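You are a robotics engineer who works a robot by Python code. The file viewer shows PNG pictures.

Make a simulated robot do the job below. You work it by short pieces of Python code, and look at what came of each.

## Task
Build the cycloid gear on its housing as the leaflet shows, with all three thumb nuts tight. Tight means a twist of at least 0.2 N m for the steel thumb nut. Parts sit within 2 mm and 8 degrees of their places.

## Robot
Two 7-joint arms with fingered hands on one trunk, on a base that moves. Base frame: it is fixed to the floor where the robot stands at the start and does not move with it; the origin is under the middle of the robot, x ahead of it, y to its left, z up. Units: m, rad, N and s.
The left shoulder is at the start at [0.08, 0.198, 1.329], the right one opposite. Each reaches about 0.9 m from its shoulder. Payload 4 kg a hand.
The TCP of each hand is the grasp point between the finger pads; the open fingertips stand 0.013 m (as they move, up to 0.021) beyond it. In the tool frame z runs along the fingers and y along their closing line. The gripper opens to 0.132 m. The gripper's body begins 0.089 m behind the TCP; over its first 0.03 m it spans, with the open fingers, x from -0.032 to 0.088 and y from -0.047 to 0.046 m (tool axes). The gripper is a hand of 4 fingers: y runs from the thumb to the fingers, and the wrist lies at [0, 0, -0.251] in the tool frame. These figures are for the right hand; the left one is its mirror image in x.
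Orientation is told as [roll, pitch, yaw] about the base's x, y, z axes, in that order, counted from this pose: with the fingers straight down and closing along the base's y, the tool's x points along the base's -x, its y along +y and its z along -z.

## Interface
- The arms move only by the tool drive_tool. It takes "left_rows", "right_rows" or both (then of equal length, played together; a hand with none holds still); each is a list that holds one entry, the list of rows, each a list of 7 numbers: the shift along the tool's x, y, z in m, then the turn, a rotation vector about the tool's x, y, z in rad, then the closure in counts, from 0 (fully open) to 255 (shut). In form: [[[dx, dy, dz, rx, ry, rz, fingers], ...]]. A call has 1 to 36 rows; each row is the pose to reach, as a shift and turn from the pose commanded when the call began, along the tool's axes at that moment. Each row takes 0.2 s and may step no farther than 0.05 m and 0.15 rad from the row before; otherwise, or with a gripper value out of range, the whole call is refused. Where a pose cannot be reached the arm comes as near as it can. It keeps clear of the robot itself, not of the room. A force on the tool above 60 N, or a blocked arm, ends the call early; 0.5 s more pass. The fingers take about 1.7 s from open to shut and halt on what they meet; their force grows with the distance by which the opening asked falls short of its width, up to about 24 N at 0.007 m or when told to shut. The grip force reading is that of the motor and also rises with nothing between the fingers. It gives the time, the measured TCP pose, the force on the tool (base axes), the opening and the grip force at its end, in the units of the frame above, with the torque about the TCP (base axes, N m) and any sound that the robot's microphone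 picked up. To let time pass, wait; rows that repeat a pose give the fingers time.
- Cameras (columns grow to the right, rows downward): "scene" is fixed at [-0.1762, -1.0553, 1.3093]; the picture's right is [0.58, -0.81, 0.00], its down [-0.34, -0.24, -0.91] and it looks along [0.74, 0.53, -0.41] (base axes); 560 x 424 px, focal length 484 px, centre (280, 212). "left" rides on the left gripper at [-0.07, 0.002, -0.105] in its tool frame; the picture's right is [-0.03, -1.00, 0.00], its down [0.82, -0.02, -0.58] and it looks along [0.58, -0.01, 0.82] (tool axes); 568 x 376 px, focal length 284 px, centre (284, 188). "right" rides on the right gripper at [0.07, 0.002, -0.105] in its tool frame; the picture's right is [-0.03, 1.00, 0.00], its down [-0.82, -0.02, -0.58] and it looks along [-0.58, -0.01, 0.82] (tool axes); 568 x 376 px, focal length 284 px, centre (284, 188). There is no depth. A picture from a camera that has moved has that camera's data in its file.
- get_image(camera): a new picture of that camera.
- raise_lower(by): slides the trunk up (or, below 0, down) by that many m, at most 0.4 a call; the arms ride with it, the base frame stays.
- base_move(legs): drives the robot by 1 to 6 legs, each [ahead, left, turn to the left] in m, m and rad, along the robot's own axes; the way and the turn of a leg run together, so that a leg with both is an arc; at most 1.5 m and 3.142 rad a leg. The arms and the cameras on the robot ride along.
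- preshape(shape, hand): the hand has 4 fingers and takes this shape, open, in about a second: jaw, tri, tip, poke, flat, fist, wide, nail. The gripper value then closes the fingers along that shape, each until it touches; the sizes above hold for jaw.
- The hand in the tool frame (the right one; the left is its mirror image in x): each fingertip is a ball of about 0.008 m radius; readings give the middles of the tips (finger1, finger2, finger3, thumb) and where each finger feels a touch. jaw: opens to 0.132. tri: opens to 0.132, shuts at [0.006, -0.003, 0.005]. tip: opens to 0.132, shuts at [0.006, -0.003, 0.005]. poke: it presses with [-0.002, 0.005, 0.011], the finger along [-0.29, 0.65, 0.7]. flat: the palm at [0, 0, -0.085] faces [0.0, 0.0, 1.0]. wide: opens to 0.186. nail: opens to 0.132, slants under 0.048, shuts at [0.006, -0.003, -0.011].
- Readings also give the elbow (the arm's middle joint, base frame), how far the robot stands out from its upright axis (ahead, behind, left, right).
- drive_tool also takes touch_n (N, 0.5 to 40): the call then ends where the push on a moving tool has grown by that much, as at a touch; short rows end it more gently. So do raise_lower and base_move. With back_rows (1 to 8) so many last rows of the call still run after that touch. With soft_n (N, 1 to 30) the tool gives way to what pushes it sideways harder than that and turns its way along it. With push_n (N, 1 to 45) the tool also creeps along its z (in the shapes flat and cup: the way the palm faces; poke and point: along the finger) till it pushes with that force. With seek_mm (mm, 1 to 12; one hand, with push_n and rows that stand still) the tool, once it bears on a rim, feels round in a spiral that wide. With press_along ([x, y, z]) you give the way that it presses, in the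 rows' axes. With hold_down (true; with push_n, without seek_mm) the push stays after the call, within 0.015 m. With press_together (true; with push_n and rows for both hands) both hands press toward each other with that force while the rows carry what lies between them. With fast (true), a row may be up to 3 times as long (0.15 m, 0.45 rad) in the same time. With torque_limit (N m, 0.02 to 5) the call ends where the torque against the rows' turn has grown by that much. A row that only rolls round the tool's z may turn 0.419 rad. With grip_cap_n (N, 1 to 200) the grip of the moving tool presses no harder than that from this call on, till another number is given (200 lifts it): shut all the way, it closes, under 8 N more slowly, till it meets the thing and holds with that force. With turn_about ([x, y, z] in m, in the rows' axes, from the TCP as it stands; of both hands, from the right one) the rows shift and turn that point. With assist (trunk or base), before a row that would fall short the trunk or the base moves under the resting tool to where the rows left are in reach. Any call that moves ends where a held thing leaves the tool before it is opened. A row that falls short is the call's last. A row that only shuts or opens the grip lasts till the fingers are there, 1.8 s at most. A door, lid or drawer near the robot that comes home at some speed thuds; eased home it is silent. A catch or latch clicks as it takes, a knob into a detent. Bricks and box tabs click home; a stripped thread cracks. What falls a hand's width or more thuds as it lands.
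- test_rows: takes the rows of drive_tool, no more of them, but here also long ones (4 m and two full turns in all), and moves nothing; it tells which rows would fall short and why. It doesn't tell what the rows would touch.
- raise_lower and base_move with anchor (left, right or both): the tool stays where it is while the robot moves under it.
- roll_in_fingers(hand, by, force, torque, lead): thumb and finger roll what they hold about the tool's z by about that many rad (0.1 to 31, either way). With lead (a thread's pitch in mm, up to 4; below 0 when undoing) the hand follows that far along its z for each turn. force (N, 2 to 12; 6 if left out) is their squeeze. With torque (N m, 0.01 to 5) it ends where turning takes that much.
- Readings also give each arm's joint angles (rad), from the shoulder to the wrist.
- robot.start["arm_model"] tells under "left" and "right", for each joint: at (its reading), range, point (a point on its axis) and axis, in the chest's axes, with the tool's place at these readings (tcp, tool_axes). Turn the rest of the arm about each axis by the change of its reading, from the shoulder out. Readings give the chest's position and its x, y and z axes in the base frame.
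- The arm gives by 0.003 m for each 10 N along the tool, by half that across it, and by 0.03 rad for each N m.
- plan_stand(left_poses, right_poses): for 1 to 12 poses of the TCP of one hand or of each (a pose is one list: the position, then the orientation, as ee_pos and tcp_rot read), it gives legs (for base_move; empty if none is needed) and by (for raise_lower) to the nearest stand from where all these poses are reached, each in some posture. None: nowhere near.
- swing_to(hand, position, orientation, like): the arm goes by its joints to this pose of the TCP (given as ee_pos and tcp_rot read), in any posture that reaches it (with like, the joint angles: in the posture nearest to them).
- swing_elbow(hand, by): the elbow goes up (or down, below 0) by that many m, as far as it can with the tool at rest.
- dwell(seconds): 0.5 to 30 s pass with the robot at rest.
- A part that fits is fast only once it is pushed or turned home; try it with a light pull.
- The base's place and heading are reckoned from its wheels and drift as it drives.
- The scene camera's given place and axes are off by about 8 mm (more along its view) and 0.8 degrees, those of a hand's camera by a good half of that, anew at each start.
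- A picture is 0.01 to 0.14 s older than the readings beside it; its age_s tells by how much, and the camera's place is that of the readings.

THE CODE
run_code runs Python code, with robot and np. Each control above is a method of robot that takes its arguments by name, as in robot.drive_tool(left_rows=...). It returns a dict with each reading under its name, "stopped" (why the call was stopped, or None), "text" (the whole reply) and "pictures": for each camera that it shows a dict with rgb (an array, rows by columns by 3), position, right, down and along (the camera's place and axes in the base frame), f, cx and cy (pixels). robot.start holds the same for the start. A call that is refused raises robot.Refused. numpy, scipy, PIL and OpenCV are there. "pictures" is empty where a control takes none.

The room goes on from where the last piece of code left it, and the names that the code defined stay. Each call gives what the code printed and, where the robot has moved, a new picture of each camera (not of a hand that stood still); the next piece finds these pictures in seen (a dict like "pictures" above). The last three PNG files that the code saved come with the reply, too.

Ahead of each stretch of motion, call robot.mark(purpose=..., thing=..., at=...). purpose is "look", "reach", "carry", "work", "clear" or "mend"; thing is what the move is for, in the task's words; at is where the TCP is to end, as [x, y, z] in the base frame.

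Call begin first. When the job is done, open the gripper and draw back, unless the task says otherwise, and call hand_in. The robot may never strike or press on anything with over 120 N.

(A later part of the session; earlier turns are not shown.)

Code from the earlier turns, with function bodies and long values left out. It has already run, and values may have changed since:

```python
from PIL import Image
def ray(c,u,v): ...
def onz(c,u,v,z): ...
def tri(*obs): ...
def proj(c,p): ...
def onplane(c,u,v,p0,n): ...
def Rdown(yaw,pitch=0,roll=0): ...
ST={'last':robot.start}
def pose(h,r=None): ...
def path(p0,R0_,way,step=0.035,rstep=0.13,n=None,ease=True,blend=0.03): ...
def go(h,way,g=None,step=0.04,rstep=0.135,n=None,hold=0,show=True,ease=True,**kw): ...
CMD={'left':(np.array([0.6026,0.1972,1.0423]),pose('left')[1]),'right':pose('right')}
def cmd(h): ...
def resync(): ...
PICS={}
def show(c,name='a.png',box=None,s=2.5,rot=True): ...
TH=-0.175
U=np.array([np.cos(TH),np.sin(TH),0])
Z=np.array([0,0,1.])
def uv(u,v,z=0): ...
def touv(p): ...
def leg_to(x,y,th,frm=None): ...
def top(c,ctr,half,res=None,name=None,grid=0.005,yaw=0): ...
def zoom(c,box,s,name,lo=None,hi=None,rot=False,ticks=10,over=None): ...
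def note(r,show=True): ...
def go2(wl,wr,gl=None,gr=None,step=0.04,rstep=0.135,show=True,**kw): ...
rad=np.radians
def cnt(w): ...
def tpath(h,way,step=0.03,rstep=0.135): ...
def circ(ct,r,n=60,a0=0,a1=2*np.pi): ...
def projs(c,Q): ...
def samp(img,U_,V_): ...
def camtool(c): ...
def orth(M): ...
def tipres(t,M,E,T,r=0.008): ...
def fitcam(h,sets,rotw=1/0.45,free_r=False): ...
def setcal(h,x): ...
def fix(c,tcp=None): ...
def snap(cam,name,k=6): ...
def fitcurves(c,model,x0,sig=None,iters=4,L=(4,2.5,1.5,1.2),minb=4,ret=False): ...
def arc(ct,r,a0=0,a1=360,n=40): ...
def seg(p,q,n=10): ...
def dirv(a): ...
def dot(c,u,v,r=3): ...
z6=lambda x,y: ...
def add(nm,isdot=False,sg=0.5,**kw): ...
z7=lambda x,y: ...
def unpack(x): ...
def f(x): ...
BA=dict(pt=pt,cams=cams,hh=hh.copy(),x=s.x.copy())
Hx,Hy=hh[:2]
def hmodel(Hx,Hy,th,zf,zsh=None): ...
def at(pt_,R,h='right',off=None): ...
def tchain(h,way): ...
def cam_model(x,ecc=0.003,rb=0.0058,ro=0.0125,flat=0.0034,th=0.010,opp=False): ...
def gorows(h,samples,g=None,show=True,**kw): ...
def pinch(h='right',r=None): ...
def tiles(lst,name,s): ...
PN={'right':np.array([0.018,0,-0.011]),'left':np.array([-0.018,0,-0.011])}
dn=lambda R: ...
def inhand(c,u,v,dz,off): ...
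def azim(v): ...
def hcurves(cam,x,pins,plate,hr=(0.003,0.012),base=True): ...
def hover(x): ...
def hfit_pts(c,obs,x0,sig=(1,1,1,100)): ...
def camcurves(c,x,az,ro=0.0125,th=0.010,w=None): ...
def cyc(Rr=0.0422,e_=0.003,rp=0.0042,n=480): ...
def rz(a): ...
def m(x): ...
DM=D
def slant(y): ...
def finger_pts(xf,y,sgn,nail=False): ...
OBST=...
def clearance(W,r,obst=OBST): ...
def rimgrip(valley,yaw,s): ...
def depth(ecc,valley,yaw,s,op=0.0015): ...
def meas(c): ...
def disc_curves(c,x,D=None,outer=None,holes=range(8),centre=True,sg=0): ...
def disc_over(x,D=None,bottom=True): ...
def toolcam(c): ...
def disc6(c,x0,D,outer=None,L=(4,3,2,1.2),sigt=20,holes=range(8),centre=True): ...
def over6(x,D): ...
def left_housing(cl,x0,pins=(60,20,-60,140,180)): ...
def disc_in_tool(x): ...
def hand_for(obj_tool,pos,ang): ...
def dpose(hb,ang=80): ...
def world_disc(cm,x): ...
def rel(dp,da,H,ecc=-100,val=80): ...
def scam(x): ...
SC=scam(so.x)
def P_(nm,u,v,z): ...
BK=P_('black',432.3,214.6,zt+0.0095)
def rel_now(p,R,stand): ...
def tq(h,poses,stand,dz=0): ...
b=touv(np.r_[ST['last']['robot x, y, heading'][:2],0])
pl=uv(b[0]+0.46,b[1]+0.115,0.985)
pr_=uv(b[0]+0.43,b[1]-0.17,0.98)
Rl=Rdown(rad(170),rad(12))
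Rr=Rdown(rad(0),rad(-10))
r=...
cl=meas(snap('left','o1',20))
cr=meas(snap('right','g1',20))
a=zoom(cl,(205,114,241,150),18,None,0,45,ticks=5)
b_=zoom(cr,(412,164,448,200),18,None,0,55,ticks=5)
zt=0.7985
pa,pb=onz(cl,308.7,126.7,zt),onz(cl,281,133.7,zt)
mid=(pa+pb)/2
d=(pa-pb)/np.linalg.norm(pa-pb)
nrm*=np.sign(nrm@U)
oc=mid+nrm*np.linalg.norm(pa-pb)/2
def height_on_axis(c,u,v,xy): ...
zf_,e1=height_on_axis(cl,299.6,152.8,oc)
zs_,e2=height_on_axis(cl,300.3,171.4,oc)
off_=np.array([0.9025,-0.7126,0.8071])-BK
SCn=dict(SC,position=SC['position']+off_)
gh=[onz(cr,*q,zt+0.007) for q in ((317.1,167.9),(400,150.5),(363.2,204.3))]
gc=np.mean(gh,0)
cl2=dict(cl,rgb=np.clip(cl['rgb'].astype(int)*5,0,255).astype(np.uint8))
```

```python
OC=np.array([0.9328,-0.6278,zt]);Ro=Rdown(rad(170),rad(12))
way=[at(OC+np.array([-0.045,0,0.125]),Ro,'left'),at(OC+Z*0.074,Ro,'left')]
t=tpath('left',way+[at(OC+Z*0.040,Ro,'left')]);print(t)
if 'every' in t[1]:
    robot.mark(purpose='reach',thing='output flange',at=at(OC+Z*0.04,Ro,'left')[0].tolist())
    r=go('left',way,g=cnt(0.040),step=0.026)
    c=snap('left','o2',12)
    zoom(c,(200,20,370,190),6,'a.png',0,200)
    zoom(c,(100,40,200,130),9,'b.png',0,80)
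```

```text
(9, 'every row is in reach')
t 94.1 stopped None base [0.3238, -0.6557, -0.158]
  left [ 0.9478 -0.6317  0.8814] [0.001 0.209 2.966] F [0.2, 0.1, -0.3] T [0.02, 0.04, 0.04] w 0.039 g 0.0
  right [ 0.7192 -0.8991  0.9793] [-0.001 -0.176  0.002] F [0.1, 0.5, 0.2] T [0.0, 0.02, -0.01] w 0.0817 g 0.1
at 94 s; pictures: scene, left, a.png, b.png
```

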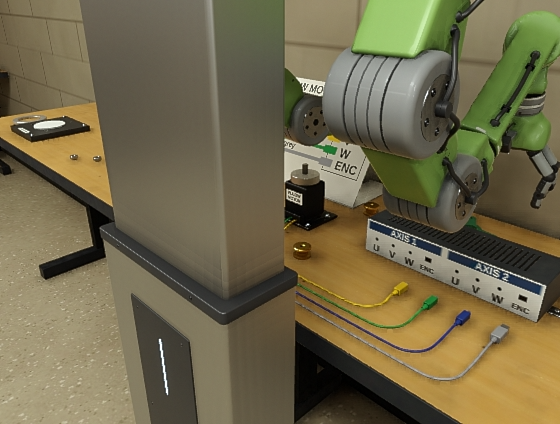

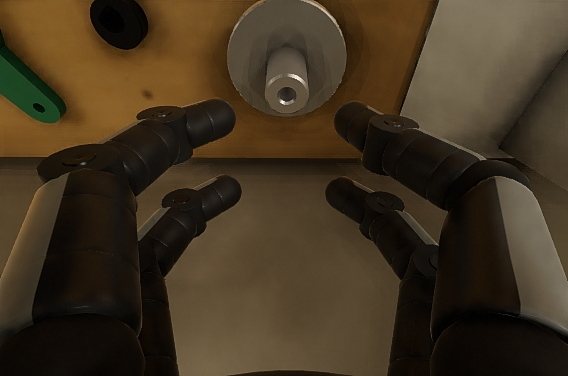

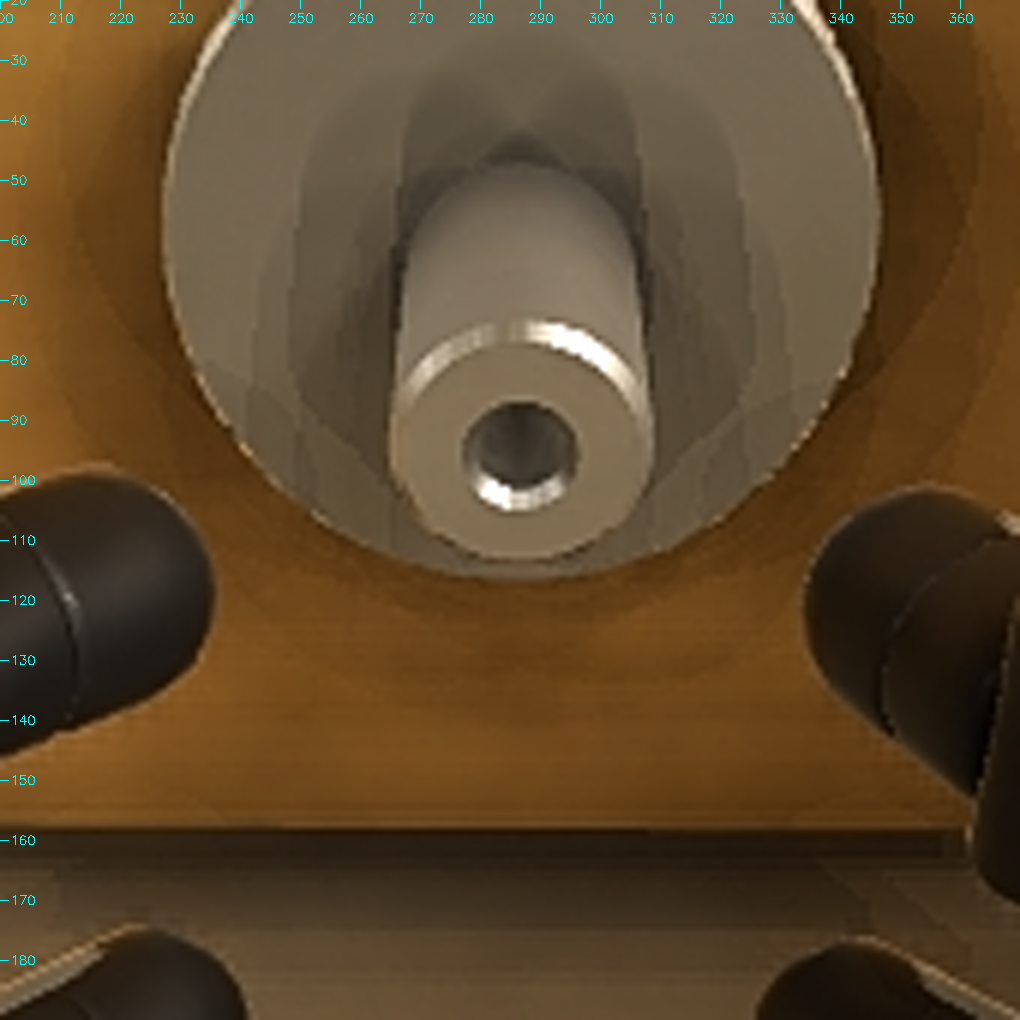

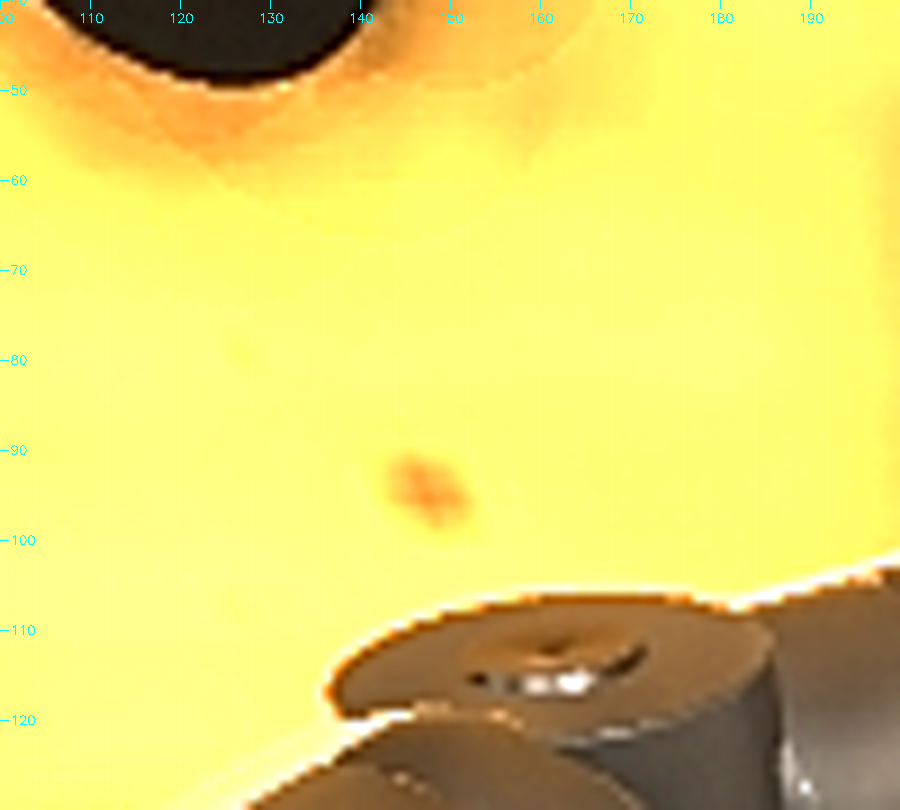

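```python
c=snap('left','o2',24);c2_=meas(c);c1_=meas(PICS['o1'])
print('shaft top',tri((c1_,300.3,171.4),(c2_,286.7,96.2)),'dot',tri((c1_,*dot(c1_,227,159)),(c2_,147.5,94.3)))
def m(x):
    ct=np.array([x[0],x[1],0]);out=[]
    for cc in (c1_,c2_):
        out+=[(cc,*arc(ct+Z*x[2],x[3],-110,-35,20),0),(cc,*arc(ct+Z*x[2],x[3],20,95,20),0)]
    out+=[(c2_,*arc(ct+Z*x[4],x[5],-60,50,20),0),(c2_,*arc(ct+Z*x[4],x[6],100,250,20),0),(c1_,*arc(ct+Z*x[4],x[5],-50,40,12),0)]
    return out
x=fitcurves(c2_,m,[OC[0],OC[1],zt+0.0215,0.031,zt+0.053,0.009,0.0042],L=(3,2,1.5,1.2),minb=2);print(x[0]-[0,0,zt,0,zt,0,0],x[1:]);x=x[0]
OM=dict(Rf=x[3],Rt=x[5],Rb=x[6],hs=x[4]-x[2]);OC=np.array([x[0],x[1],zt])
def out_over(ct,T=np.eye(3),pin=None):
    L=[circ([0,0,0],OM['Rf'],90),circ([0,0,OM['hs']],OM['Rt'],30),circ([0,0,OM['hs']],OM['Rb'],20),circ([0,0,0],0.01,30)]
    if pin is not None:
        for k in range(4): L+=[circ(0.0236*dirv(pin+90*k)-Z*0.0215,0.0025,12)]
    return np.array(ct)+np.vstack(L)@T.T
zoom(c,(200,0,370,130),6,'a.png',0,200,over=[(projs(c2_,out_over([x[0],x[1],x[2]],pin=143.3)),(255,0,0))])
cb=dict(c2_,rgb=np.clip(c2_['rgb'].astype(int)*5,0,255).astype(np.uint8));top(cb,[0.9025,-0.7126,0.808],0.018,name='b.png')
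print('cmd-meas',cmd('left')[0]-pose('left')[0])
```

```text
shaft top (array([ 0.931 , -0.6278,  0.8539]), [0.00027981271760035365, 0.00027981271760032296]) dot (array([ 0.9454, -0.7215,  0.8011]), [0.0001753352714661515, 0.00017533527146632654])
[ 0.9299 -0.6278  0.0271  0.0304  0.0573  0.0088  0.0042] (0.18051481027902253, 132)
cmd-meas [ 0.0013  0.001  -0.0003]
at 94 s; pictures: a.png, b.png
```

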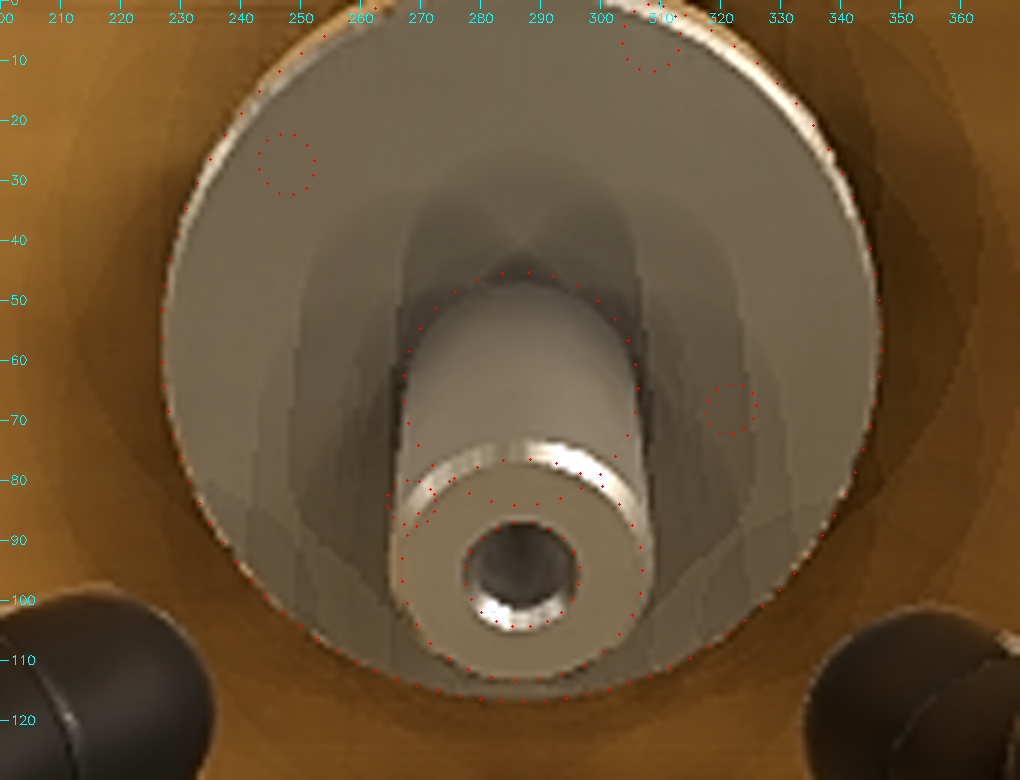

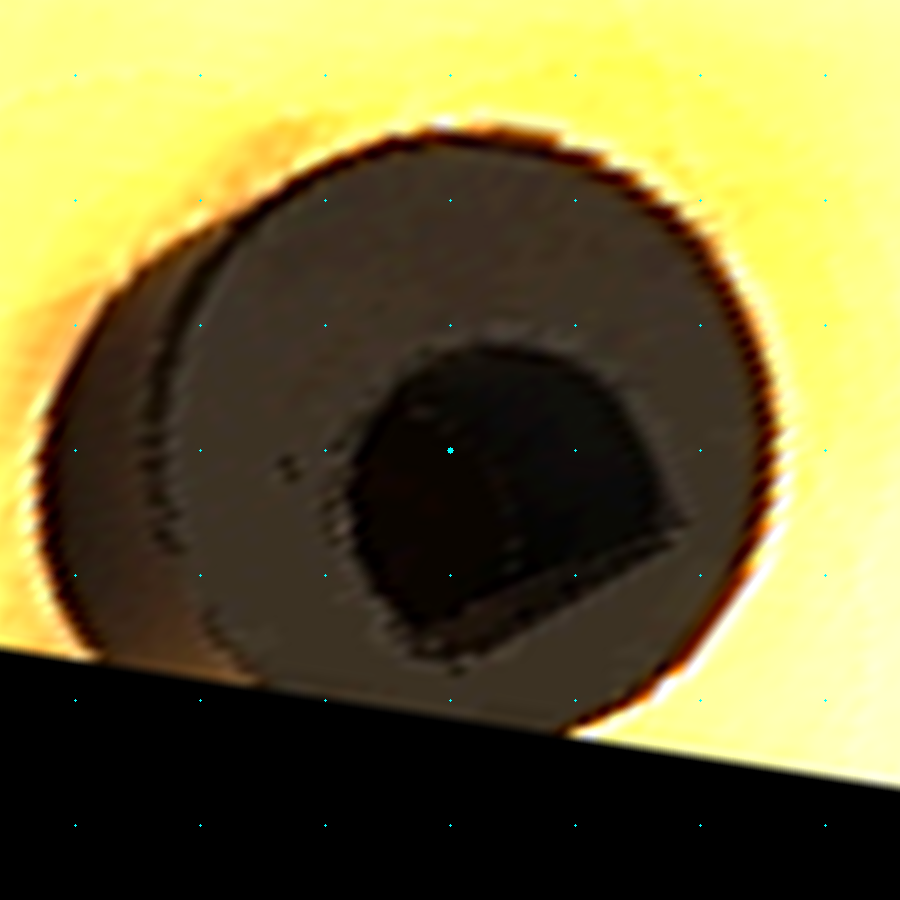

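```python
dcm=cmd('left')[0]-pose('left')[0]
tg=np.array([0.9306,-0.6278,0.8420])+dcm
p,R=cmd('left')
sm=path(p,R,[at(tg,Ro,'left')],step=0.009)
r=gorows('left',sm+[sm[-1],sm[-1]],g=[cnt(0.040)]*len(sm)+[255,255],grip_cap_n=10)
print(r.get('left_touch'),r['left_fingertips'])
c=snap('left','o3',12)
zoom(c,(190,20,380,220),5,'a.png',0,200)
```

```text
t 97.1 stopped None base [0.3238, -0.6557, -0.158]
  left [ 0.9483 -0.6296  0.8509] [0.001 0.211 2.966] F [-0.8, 1.0, -0.8] T [0.0, 0.02, 0.01] w 0.0103 g 10.1
  right [ 0.7192 -0.8992  0.9793] [-0.001 -0.176  0.002] F [0.2, 0.0, -1.2] T [0.02, 0.0, 0.0] w 0.0817 g 0.1
[[-0.0187, 0.0089, 0.0059], None, None, [-0.018, -0.0097, 0.0047]] [[-0.0184, 0.0153, 0.0056], [0.0184, 0.0065, 0.0055], [0.018, -0.0066, 0.0062], [-0.0183, -0.0164, 0.0041]]
at 97 s; pictures: scene, left, a.png
```

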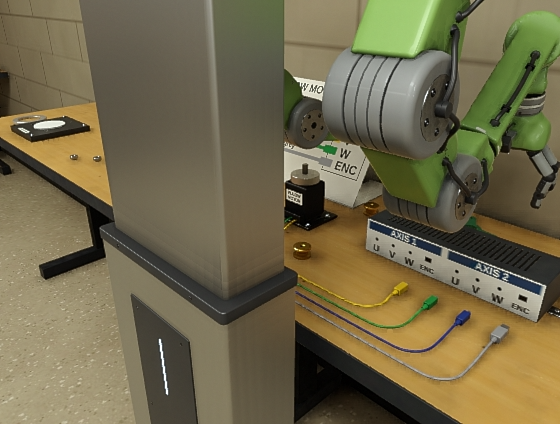

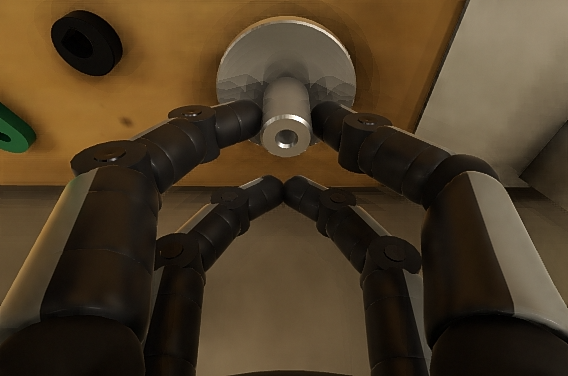

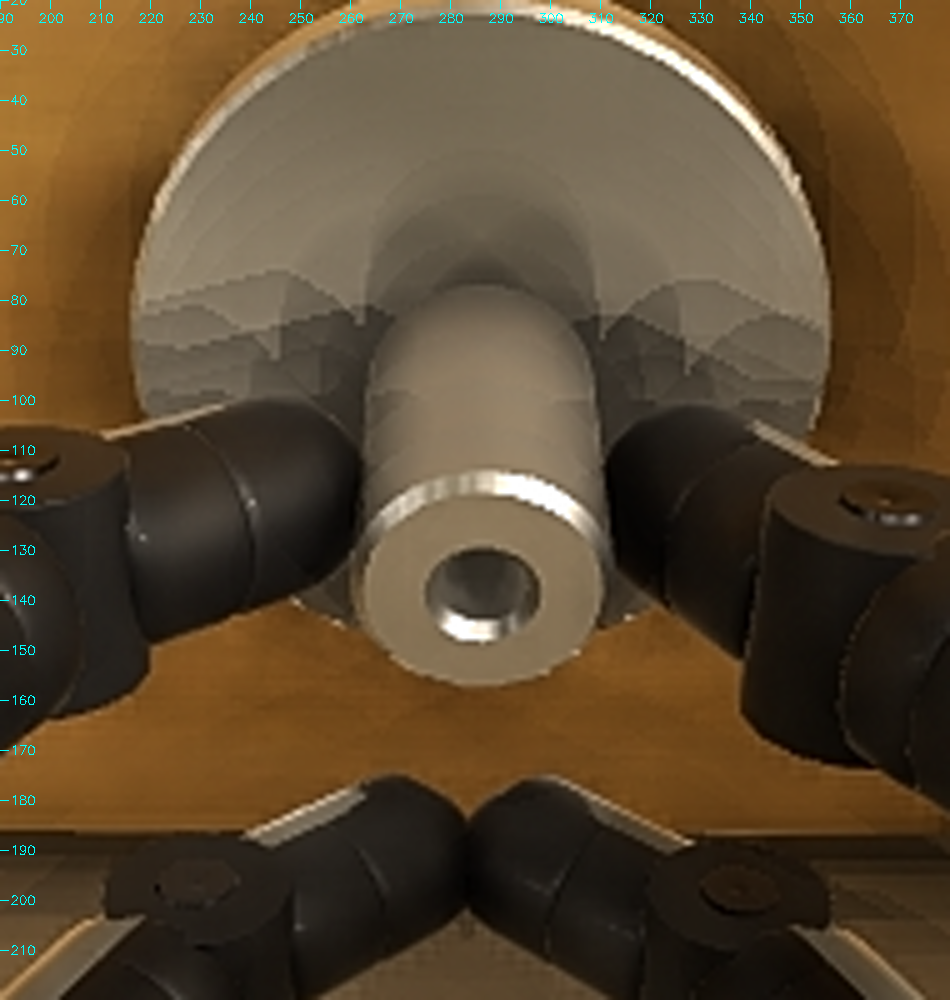

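```python
print('motor top',tri((BA['cams']['r1'],174,303),(SC,305.3,165)))
def finger_pts(xf,y,sgn,nail=False):
    if nail: tip=np.array([y,-0.011]);s1=rad(62);s2=rad(29)
    else: tip=np.array([y,0.005]);s1=rad(slant(y));s2=rad(np.interp(y,[0.007,0.028,0.045,0.074],[28,14,5,-12]))
    k1=tip+0.023*np.array([np.sin(s1),-np.cos(s1)]);k2=k1+0.032*np.array([np.sin(s2),-np.cos(s2)])
    Q=np.vstack([np.linspace(tip,k1,8),np.linspace(k1,k2,10)]);r=np.r_[np.linspace(0.008,0.0095,8),np.linspace(0.0095,0.0105,10)]
    return np.c_[np.full(len(Q),xf),sgn*Q[:,0],Q[:,1]],r
def pinch_depth(ctr,yaw,tilt,yg,yo,hball=0.0092,obst=OBST,zmin=0):
    R=Rdown(rad(yaw),rad(-tilt))
    F=[finger_pts(xf,y,sg,True) for sg in(1,-1) for xf,y in((0.018,yg),(0.018,yo),(-0.018,0.006),(-0.018,yo))]
    W=(np.vstack([f[0] for f in F])-PN['right'])@R.T+ctr;r=np.concatenate([f[1] for f in F]);best=0.06
    for zb in np.arange(0.05,zmin-1e-4,-0.0005):
        if clearance(W+Z*(zb+hball),r,obst)<0.0003: break
        best=zb
    return best
print([(y,round(1000*pinch_depth(DM['e']*dirv(80),y,15,0.019,0.0225),1)) for y in range(0,95,5)])
```

```text
motor top (array([ 0.7246, -0.4796,  0.9333]), [0.00044921160401340215, 0.000449211604013591])
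[(0, np.float64(15.0)), (5, np.float64(20.5)), (10, np.float64(25.5)), (15, np.float64(27.5)), (20, np.float64(28.0)), (25, np.float64(24.5)), (30, np.float64(24.5)), (35, np.float64(24.5)), (40, np.float64(24.0)), (45, np.float64(22.5)), (50, np.float64(21.5)), (55, np.float64(23.5)), (60, np.float64(25.0)), (65, np.float64(26.0)), (70, np.float64(26.5)), (75, np.float64(25.5)), (80, np.float64(24.0)), (85, np.float64(23.5)), (90, np.float64(21.0))]
at 97 s; pictures: none, as the robot has not moved
```

```python
print([(y,float(round(1000*pinch_depth(DM['e']*dirv(80),y,15,0.019,0.0225),1))) for y in list(range(-30,6,3))+list(range(95,130,4))])
BKc=np.array([0.9029,-0.7132,0.808]);Rk=Rdown(rad(-10-50.5),rad(-15))
b=touv(np.r_[ST['last']['robot x, y, heading'][:2],0]);print(b)
pl0,Rl0=cmd('left')
wl=[(pl0+Z*0.035-U*0.004,Rl0),(pl0+Z*0.09-U*0.07,Rl0),(uv(b[0]+0.44,b[1]+0.20,0.995),Rdown(rad(140),rad(12))),(uv(b[0]+0.425,b[1]+0.265,1.0),Rdown(rad(115),rad(12)))]
print(tpath('left',wl))
print([touv(w[0]).round(3) for w in wl])
```

```text
[(-30, 20.0), (-27, 19.0), (-24, 16.5), (-21, 13.5), (-18, 11.5), (-15, 12.5), (-12, 13.0), (-9, 13.5), (-6, 13.5), (-3, 14.0), (0, 15.0), (3, 17.5), (95, 15.5), (99, 14.0), (103, 15.0), (107, 15.5), (111, 15.5), (115, 15.0), (119, 14.0), (123, 13.5), (127, 16.5)]
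[ 0.433  -0.5893  0.    ]
(13, 'every row is in reach')
[array([ 1.039, -0.455,  0.885]), array([ 0.973, -0.455,  0.94 ]), array([ 0.873, -0.389,  0.995]), array([ 0.858, -0.324,  1.   ])]
at 97 s; pictures: scene
```

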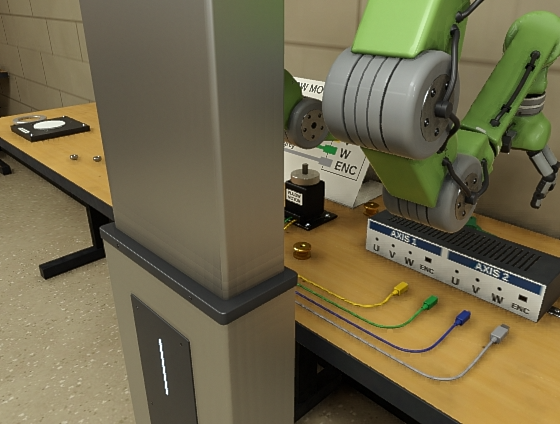

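```python
Rk=Rdown(rad(-65.5),rad(-15))
wr=[(uv(0.93,-0.68,0.96),Rdown(rad(-30),rad(-12))),at(BKc+Z*0.075+np.array([-0.004,-0.012,0]),Rdown(rad(-60),rad(-15)),off=PN['right']),at(BKc+Z*0.022,Rk,off=PN['right'])]
robot.mark(purpose='reach',thing='black cam (the left hand carries the output flange)',at=at(BKc,Rk,off=PN['right'])[0].tolist())
r=go2(wl,wr,gl=255,gr=cnt(0.037),step=0.024)
if r:
    print(r.get('left_touch'),r['right_fingertips'])
    c=snap('right','k1',24)
    zoom(c,(200,50,360,190),7,'a.png',0,70,ticks=5)
    cl=snap('left','o4',8);zoom(cl,(190,0,380,220),5,'b.png',0,200)
```

```text
t 101.3 stopped None base [0.3238, -0.6557, -0.158]
  left [ 0.7891 -0.4688  0.9992] [0.003 0.213 2.013] F [0.5, -0.7, -0.7] T [-0.01, -0.02, -0.02] w 0.0112 g 10.1
  right [ 0.9093 -0.7301  0.8252] [-0.004 -0.263 -1.143] F [-0.1, -0.1, 0.5] T [0.0, 0.03, 0.0] w 0.0362 g 0.1
[[-0.0173, 0.0089, 0.0053], None, None, [-0.0179, -0.0094, 0.0052]] [[0.0176, 0.0267, -0.0111], [-0.0188, 0.0263, -0.0109], [-0.0178, -0.0264, -0.0113], [0.018, -0.0251, -0.0111]]
at 101 s; pictures: scene, right, left, a.png, b.png
```

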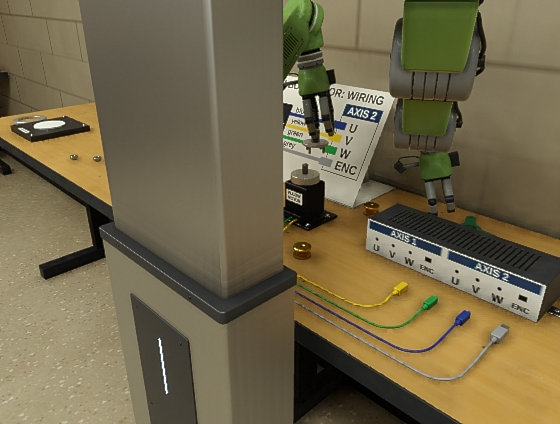

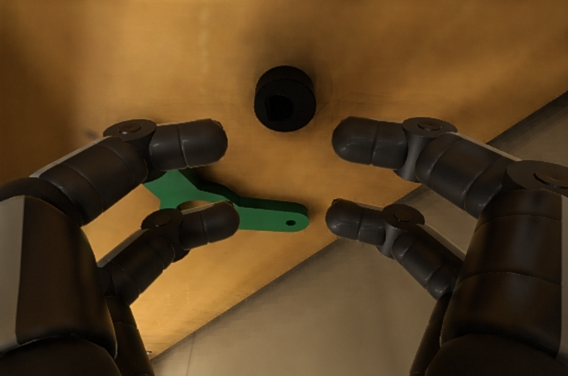

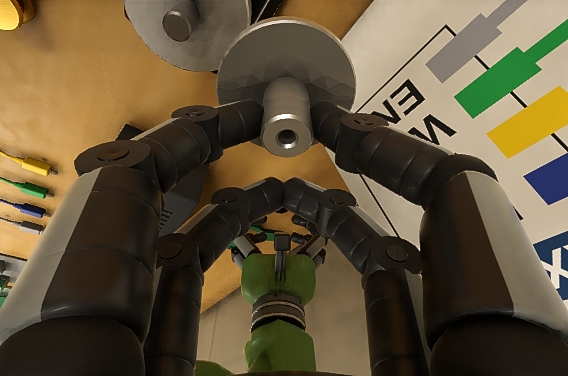

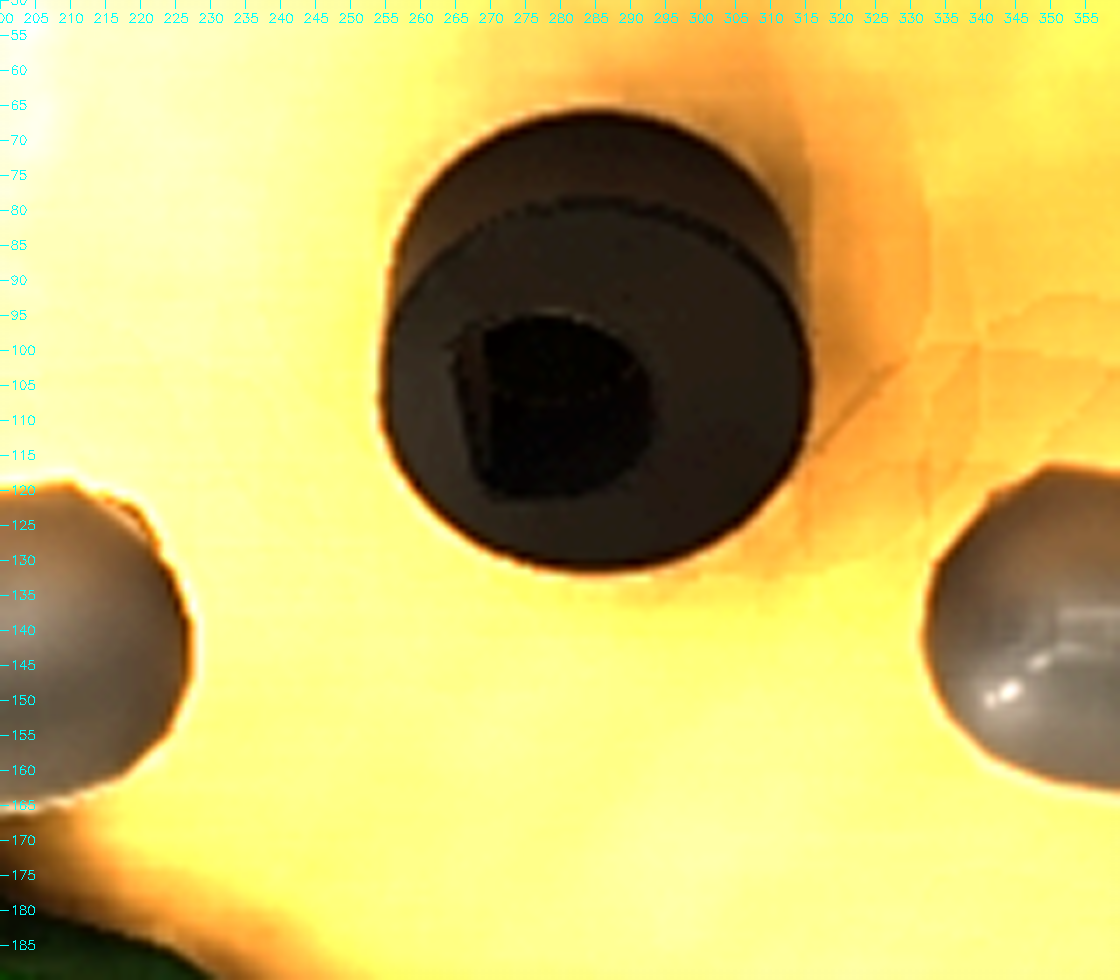

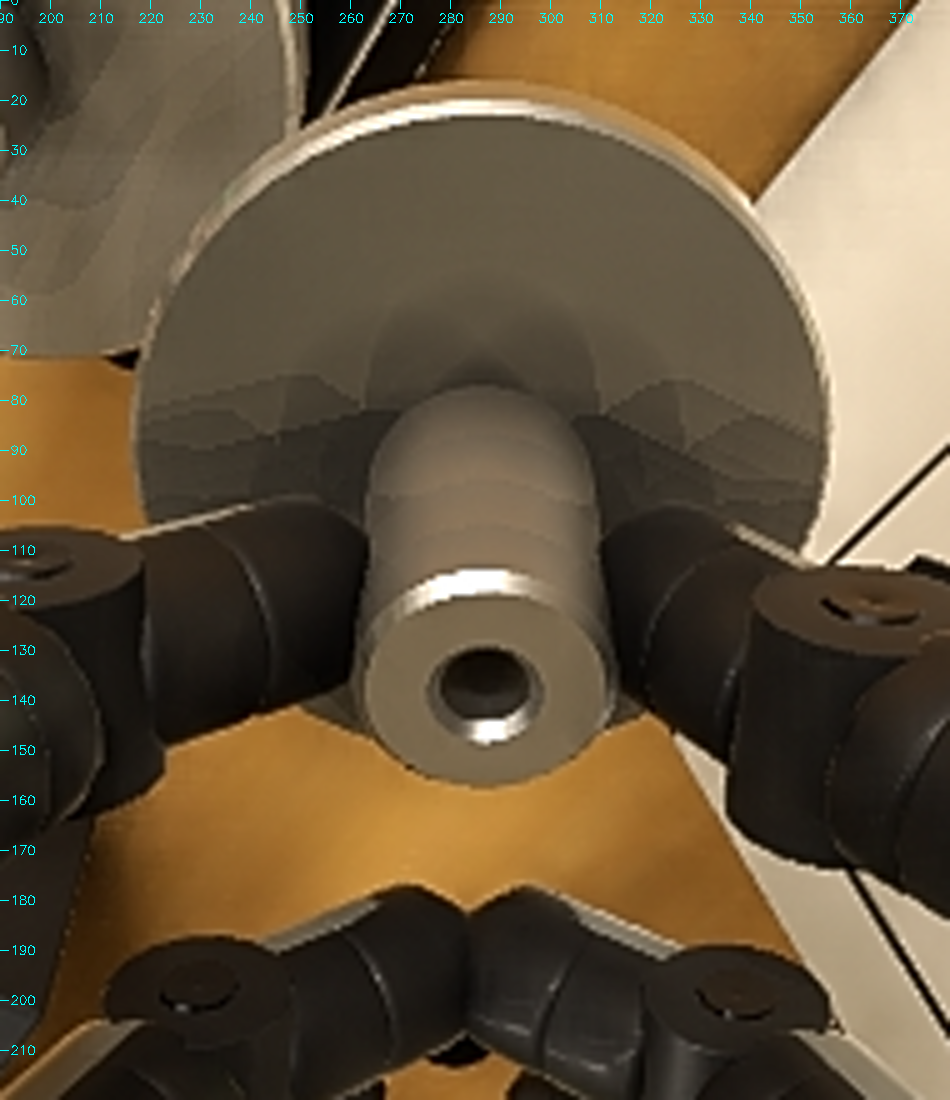

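```python
p,R=c['cmd'];az=azim(R[:,0])
RO=0.0123;TC=0.0095
x=fitcurves(c,lambda x:camcurves(c,np.r_[x,0],az,RO,TC),[*onz(c,285,107,0.808)],[1,1,1],L=(3,2,1.2),minb=3);print(x);K0=x[0]
a,b_=onz(c,264.2,99.5,K0[2]),onz(c,268.3,120,K0[2]);fdk=azim(b_-a)-90;print('flat',fdk%360)
zoom(c,(240,55,330,145),11,'a.png',0,45,ticks=5,over=[(projs(c,cam_model([*K0,209.5],ecc=0.0027,rb=0.0070,ro=RO,flat=0.0050,th=TC,opp=True)),(0,255,255))])
print('cmd-meas',cmd('right')[0]-pose('right')[0])
```

```text
(array([ 0.9045, -0.7109,  0.8117]), 0.15458162025238276, 60)
flat 209.98603934928178
cmd-meas [ 0.002  -0.0015 -0.0012]
at 101 s; pictures: a.png
```

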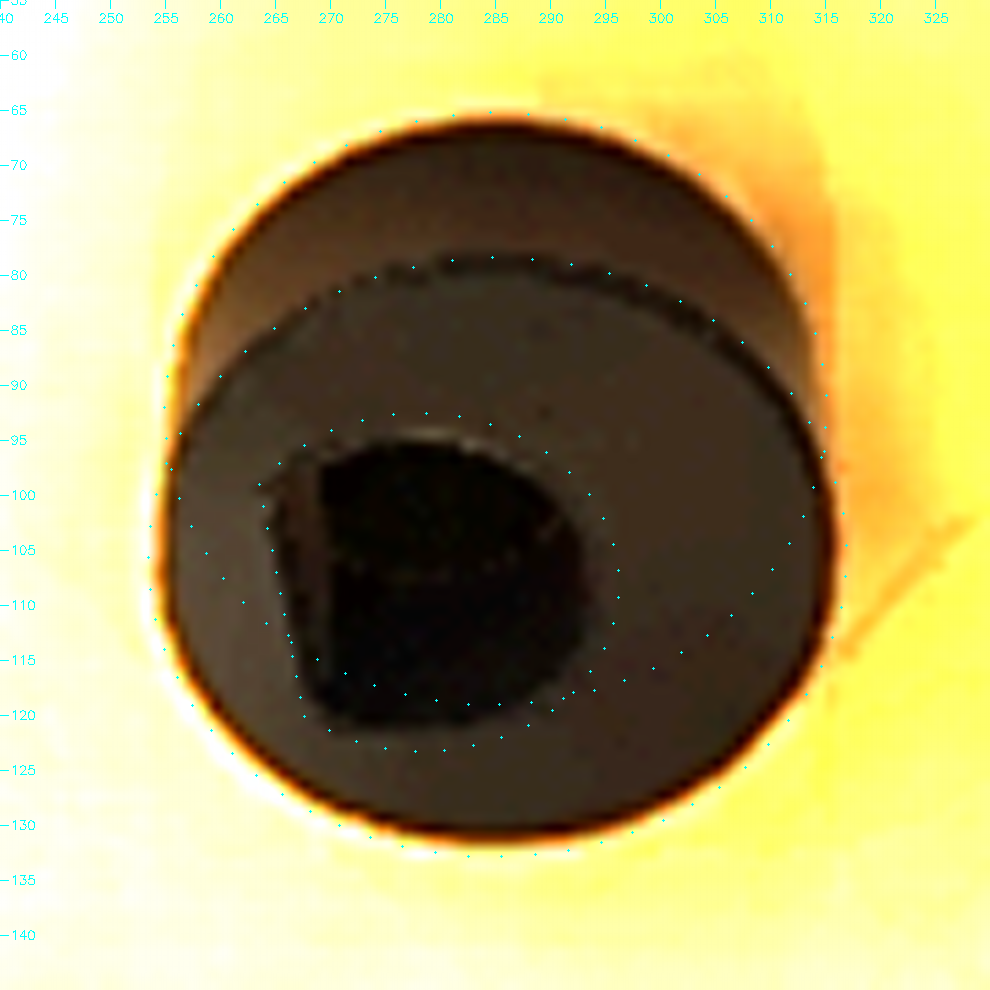

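```python
cg=onz(c,*proj(c,K0),0.8095)
zs=[0.825,0.820,0.816,0.8135,0.812,0.811,0.810,0.809,0.808,0.807,0.806,0.805]
p_now=p+R@PN['right']
sm=[at(np.r_[cg[:2]+(p_now[:2]-cg[:2])*max(0,0.5-0.5*i),z],Rk,off=PN['right']) for i,z in enumerate(zs)]
r=gorows('right',sm,touch_n=2.5)
print(r.get('right_touch'),r['right_fingertips'])
c=snap('right','k2',16)
def cam_inhand(c,st=0.01,x0=None):
    p,R=c['cmd'];az=azim(R[:,0]);pp=p+R@PN['right']
    x=fitcurves(c,lambda x:camcurves(c,x,az,RO,TC),np.r_[pp,0] if x0 is None else x0,[1,1,1,st],L=(5,3,1.5,1.2),minb=3,iters=5);d=x[0][:3]-pp
    print('toward cam, closing, up',np.array([d@dirv(az),d@dirv(az+90),d[2]])*1000,'tilt',round(x[0][3],2),x[1:]);return x[0]
xk=cam_inhand(c);p,R=c['cmd'];print(p+R@PN['right'])
zoom(c,(200,80,360,190),7,'a.png',0,90,ticks=5,over=[(projs(c,cam_model([*xk[:3],209.5],ecc=0.0027,rb=0.0062,ro=RO,flat=0.0042,th=TC,opp=True)),(0,255,255))])
c8=fix(PICS['c8']);print('brass, same stage:');_=cam_inhand(c8)
```

```text
t 104.0 stopped stopped in row 11 (right hand): the force on the tool changed by as much as was asked; the commanded pose now lies on the row's line, as far along as the tool got base [0.3238, -0.6557, -0.158]
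  left [ 0.7892 -0.4687  0.9993] [0.002 0.215 2.013] F [0.3, 0.2, -0.6] T [-0.02, -0.02, 0.01] w 0.0112 g 10.4
  right [ 0.9131 -0.7309  0.8022] [-0.004 -0.263 -1.143] F [-0.2, 0.2, 1.3] T [0.05, -0.02, -0.02] w 0.0366 g 0.0
  > stopped in row 11 (right hand): the force on the tool changed by as much as was asked; the commanded pose now lies on the row's line, as far along as the tool got
[[0.0234, 0.0222, -0.0033], None, None, None] [[0.0176, 0.0267, -0.0111], [-0.0188, 0.0263, -0.0109], [-0.0178, -0.0264, -0.0113], [0.018, -0.0251, -0.0111]]
toward cam, closing, up [2.552  1.0765 3.2172] tilt 0.0 (0.14107908464635474, 60)
[ 0.9047 -0.7125  0.8082]
brass, same stage:
toward cam, closing, up [-4.5074 -0.7247 -9.1116] tilt 0.0 (0.6665236353131366, 57)
at 104 s; pictures: scene, right, a.png
```

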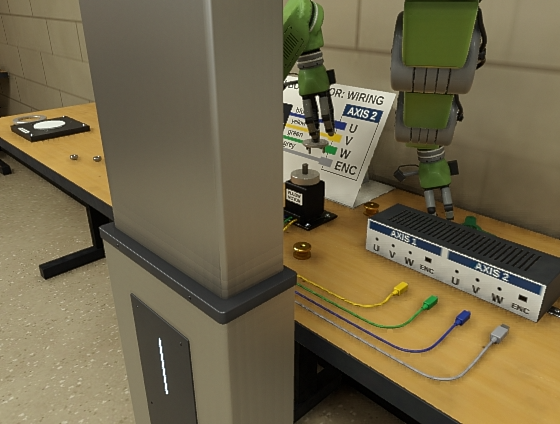

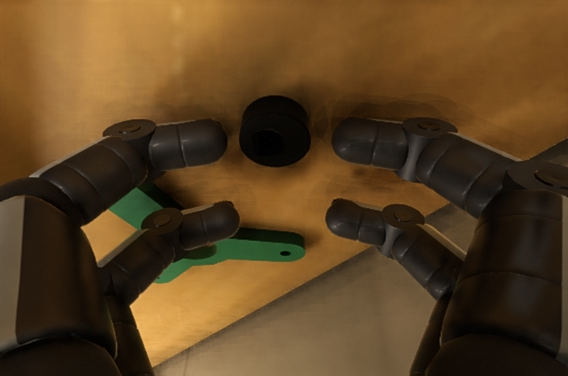

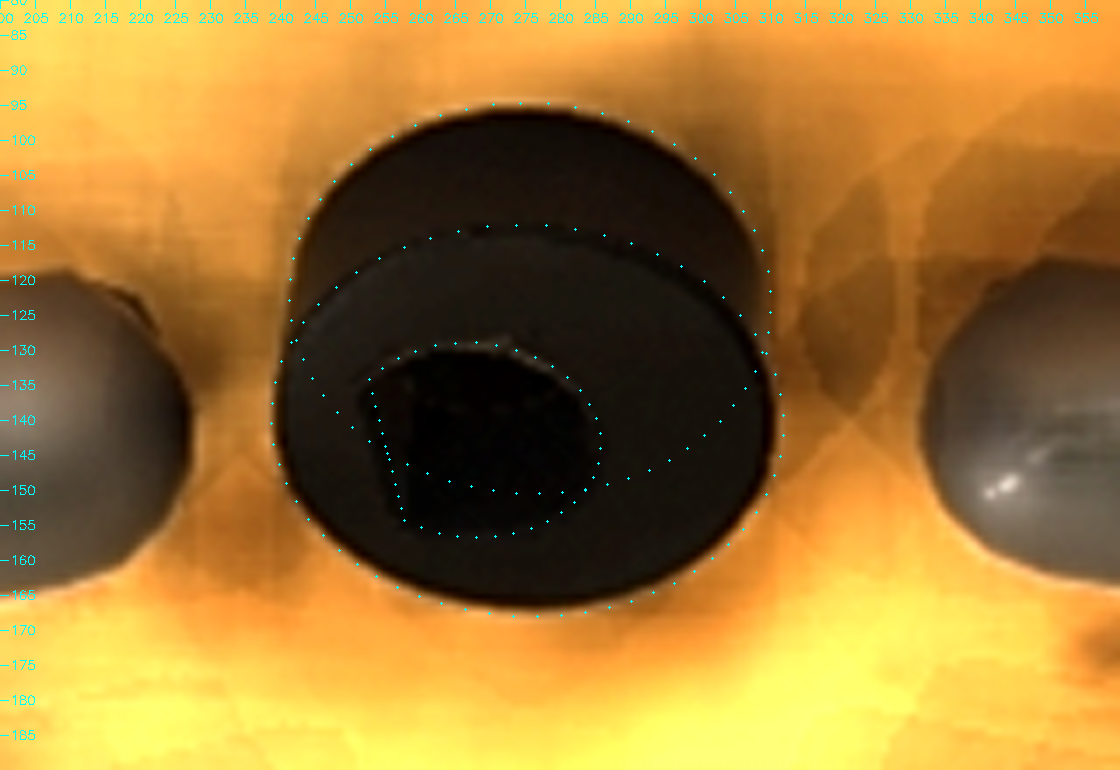

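```python
p0,R=cmd('right');az=azim(R[:,0]);p1=p0+dirv(az)*0.0008+dirv(az+90)*0.001
r=gorows('right',[(p1,Rk)]*3,g=[cnt(0.037),255,255],grip_cap_n=5,push_n=3,press_along=dn(Rk))
print(r.get('right_touch'),r['right_fingertips'])
p0,_=cmd('right');CMD['right']=(p0,Rk)
if r['right_grip_force']>2:
    robot.mark(purpose='carry',thing='black cam',at=[Hx,Hy,0.87])
    r=gorows('right',[(p0+Z*z,Rk) for z in (0.003,0.009,0.017,0.025,0.033,0.04)],g=255)
    print(r.get('right_touch'),r['right_fingertips'])
c=snap('right','k3',20);xk=cam_inhand(c,5)
zoom(c,(200,80,360,190),7,'a.png',0,70,ticks=5,over=[(projs(c,cam_model([*xk[:3],209.5],ecc=0.0027,rb=0.0062,ro=RO,flat=0.0042,th=TC,opp=True)),(0,255,255))])
```

```text
t 105.9 stopped None base [0.3238, -0.6557, -0.158]
  left [ 0.7889 -0.4687  0.9994] [0.002 0.215 2.013] F [0.1, -0.7, -1.2] T [0.0, 0.0, -0.02] w 0.0112 g 10.2
  right [ 0.9111 -0.7306  0.8027] [-0.006 -0.261 -1.143] F [-1.1, -0.4, 2.1] T [0.06, 0.03, 0.0] w 0.0126 g 5.4
[[0.021, 0.0127, -0.0073], None, None, [0.0207, -0.0151, -0.0075]] [[0.0171, 0.0198, -0.0115], [-0.0185, 0.0069, -0.0108], [-0.018, -0.0073, -0.0106], [0.0187, -0.0198, -0.0107]]
t 107.6 stopped None base [0.3238, -0.6557, -0.158]
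  left [ 0.7892 -0.4688  0.9993] [0.002 0.214 2.011] F [1.1, -0.1, -0.1] T [0.02, -0.01, 0.02] w 0.0112 g 9.6
  right [ 0.9117 -0.7308  0.8419] [-0.004 -0.263 -1.143] F [0.0, 0.0, 0.1] T [-0.07, 0.02, 0.01] w 0.0111 g 2.8
[[0.0192, 0.013, -0.0117], None, None, [0.0194, -0.0126, -0.0108]] [[0.0171, 0.0198, -0.0115], [-0.0185, 0.006, -0.012], [-0.0176, -0.0062, -0.012], [0.0193, -0.0184, -0.0104]]
toward cam, closing, up [ 0.3587 -0.5431  2.3356] tilt 1.49 (0.09602372830046217, 57)
at 108 s; pictures: scene, right, a.png
```

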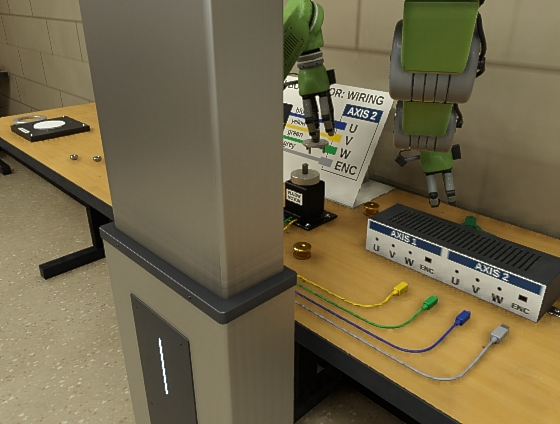

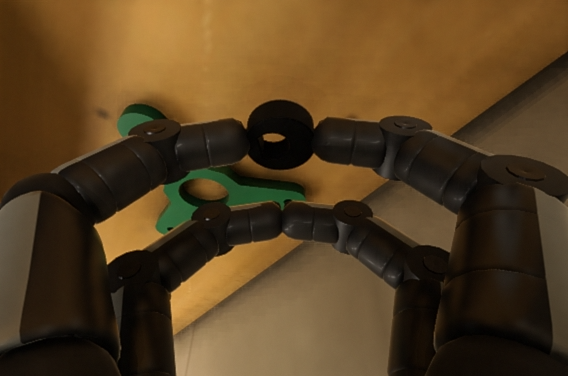

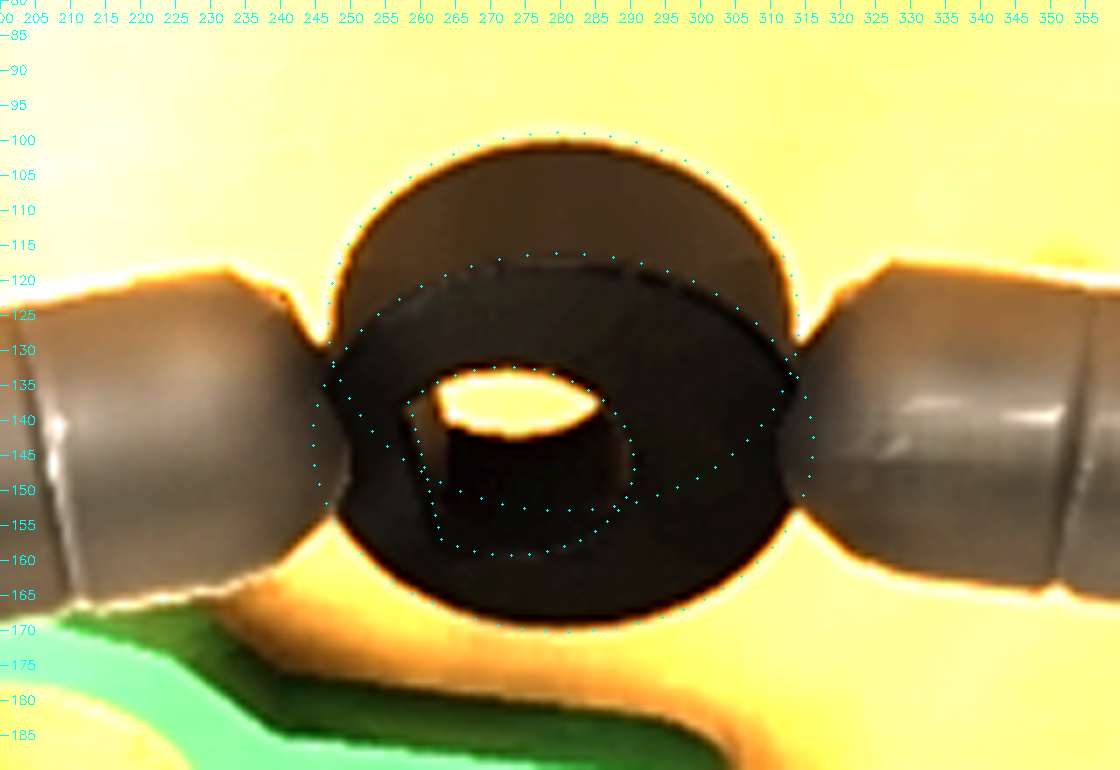

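```python
p0,R=cmd('right');b=touv(np.r_[ST['last']['robot x, y, heading'][:2],0])
wr=[(p0+Z*0.07-U*0.015,Rdown(rad(-58),rad(-15))),(uv(b[0]+0.47,b[1]-0.07,0.955),Rdown(rad(-30),rad(-15))),(uv(b[0]+0.44,b[1]-0.085,0.955),Rdown(rad(-15),rad(-15)))]
t=tpath('right',wr);print(t)
if 'every' in t[1]:
    r=go('right',wr,g=255,step=0.028)
    if r['stopped'] is None:
        B1=uv(0.27,-0.585);A=uv(0.225,0.025);bt=ST['last']['robot x, y, heading'][2]
        l1=leg_to(B1[0],B1[1],bt);l2=leg_to(A[0],A[1],bt,frm=(B1[0],B1[1],bt));print(l1,l2)
        r=note(robot.base_move(legs=[l1,l2]));resync();print(r.get('right_touch'),r.get('left_touch'))
        c=snap('right','k4',12);cl=snap('left','o5',8);show(c,'a.png');show(cl,'b.png')
```

```text
(11, 'every row is in reach')
t 110.3 stopped None base [0.3238, -0.6557, -0.158]
  left [ 0.7888 -0.4693  0.9991] [0.002 0.214 2.011] F [0.0, -0.2, -0.5] T [0.0, -0.02, -0.04] w 0.0112 g 10.0
  right [ 0.7427 -0.8159  0.9545] [-0.003 -0.264 -0.263] F [0.2, -0.5, 0.0] T [-0.01, -0.01, 0.0] w 0.0097 g 3.7
[-0.1629203546313078, 0.007079512198077144, 0.0] [-0.03462399713771619, 0.6106768202758375, 0.0]
t 114.9 stopped None base [0.2205, -0.0115, -0.135]
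  left [0.6814 0.1824 0.9981] [0.003 0.215 2.034] F [-0.1, -0.1, -1.4] T [0.0, 0.01, 0.0] w 0.0112 g 9.7
  right [ 0.6424 -0.1655  0.9535] [-0.008 -0.262 -0.237] F [-0.4, -0.6, -0.1] T [-0.03, -0.02, -0.01] w 0.0098 g 3.1
[[0.0184, 0.0135, -0.0105], None, None, [0.0174, -0.0122, -0.0114]] [[-0.0182, 0.0095, 0.0049], None, None, [-0.0182, -0.0099, 0.0046]]
at 115 s; pictures: scene, right, left, a.png, b.png
```

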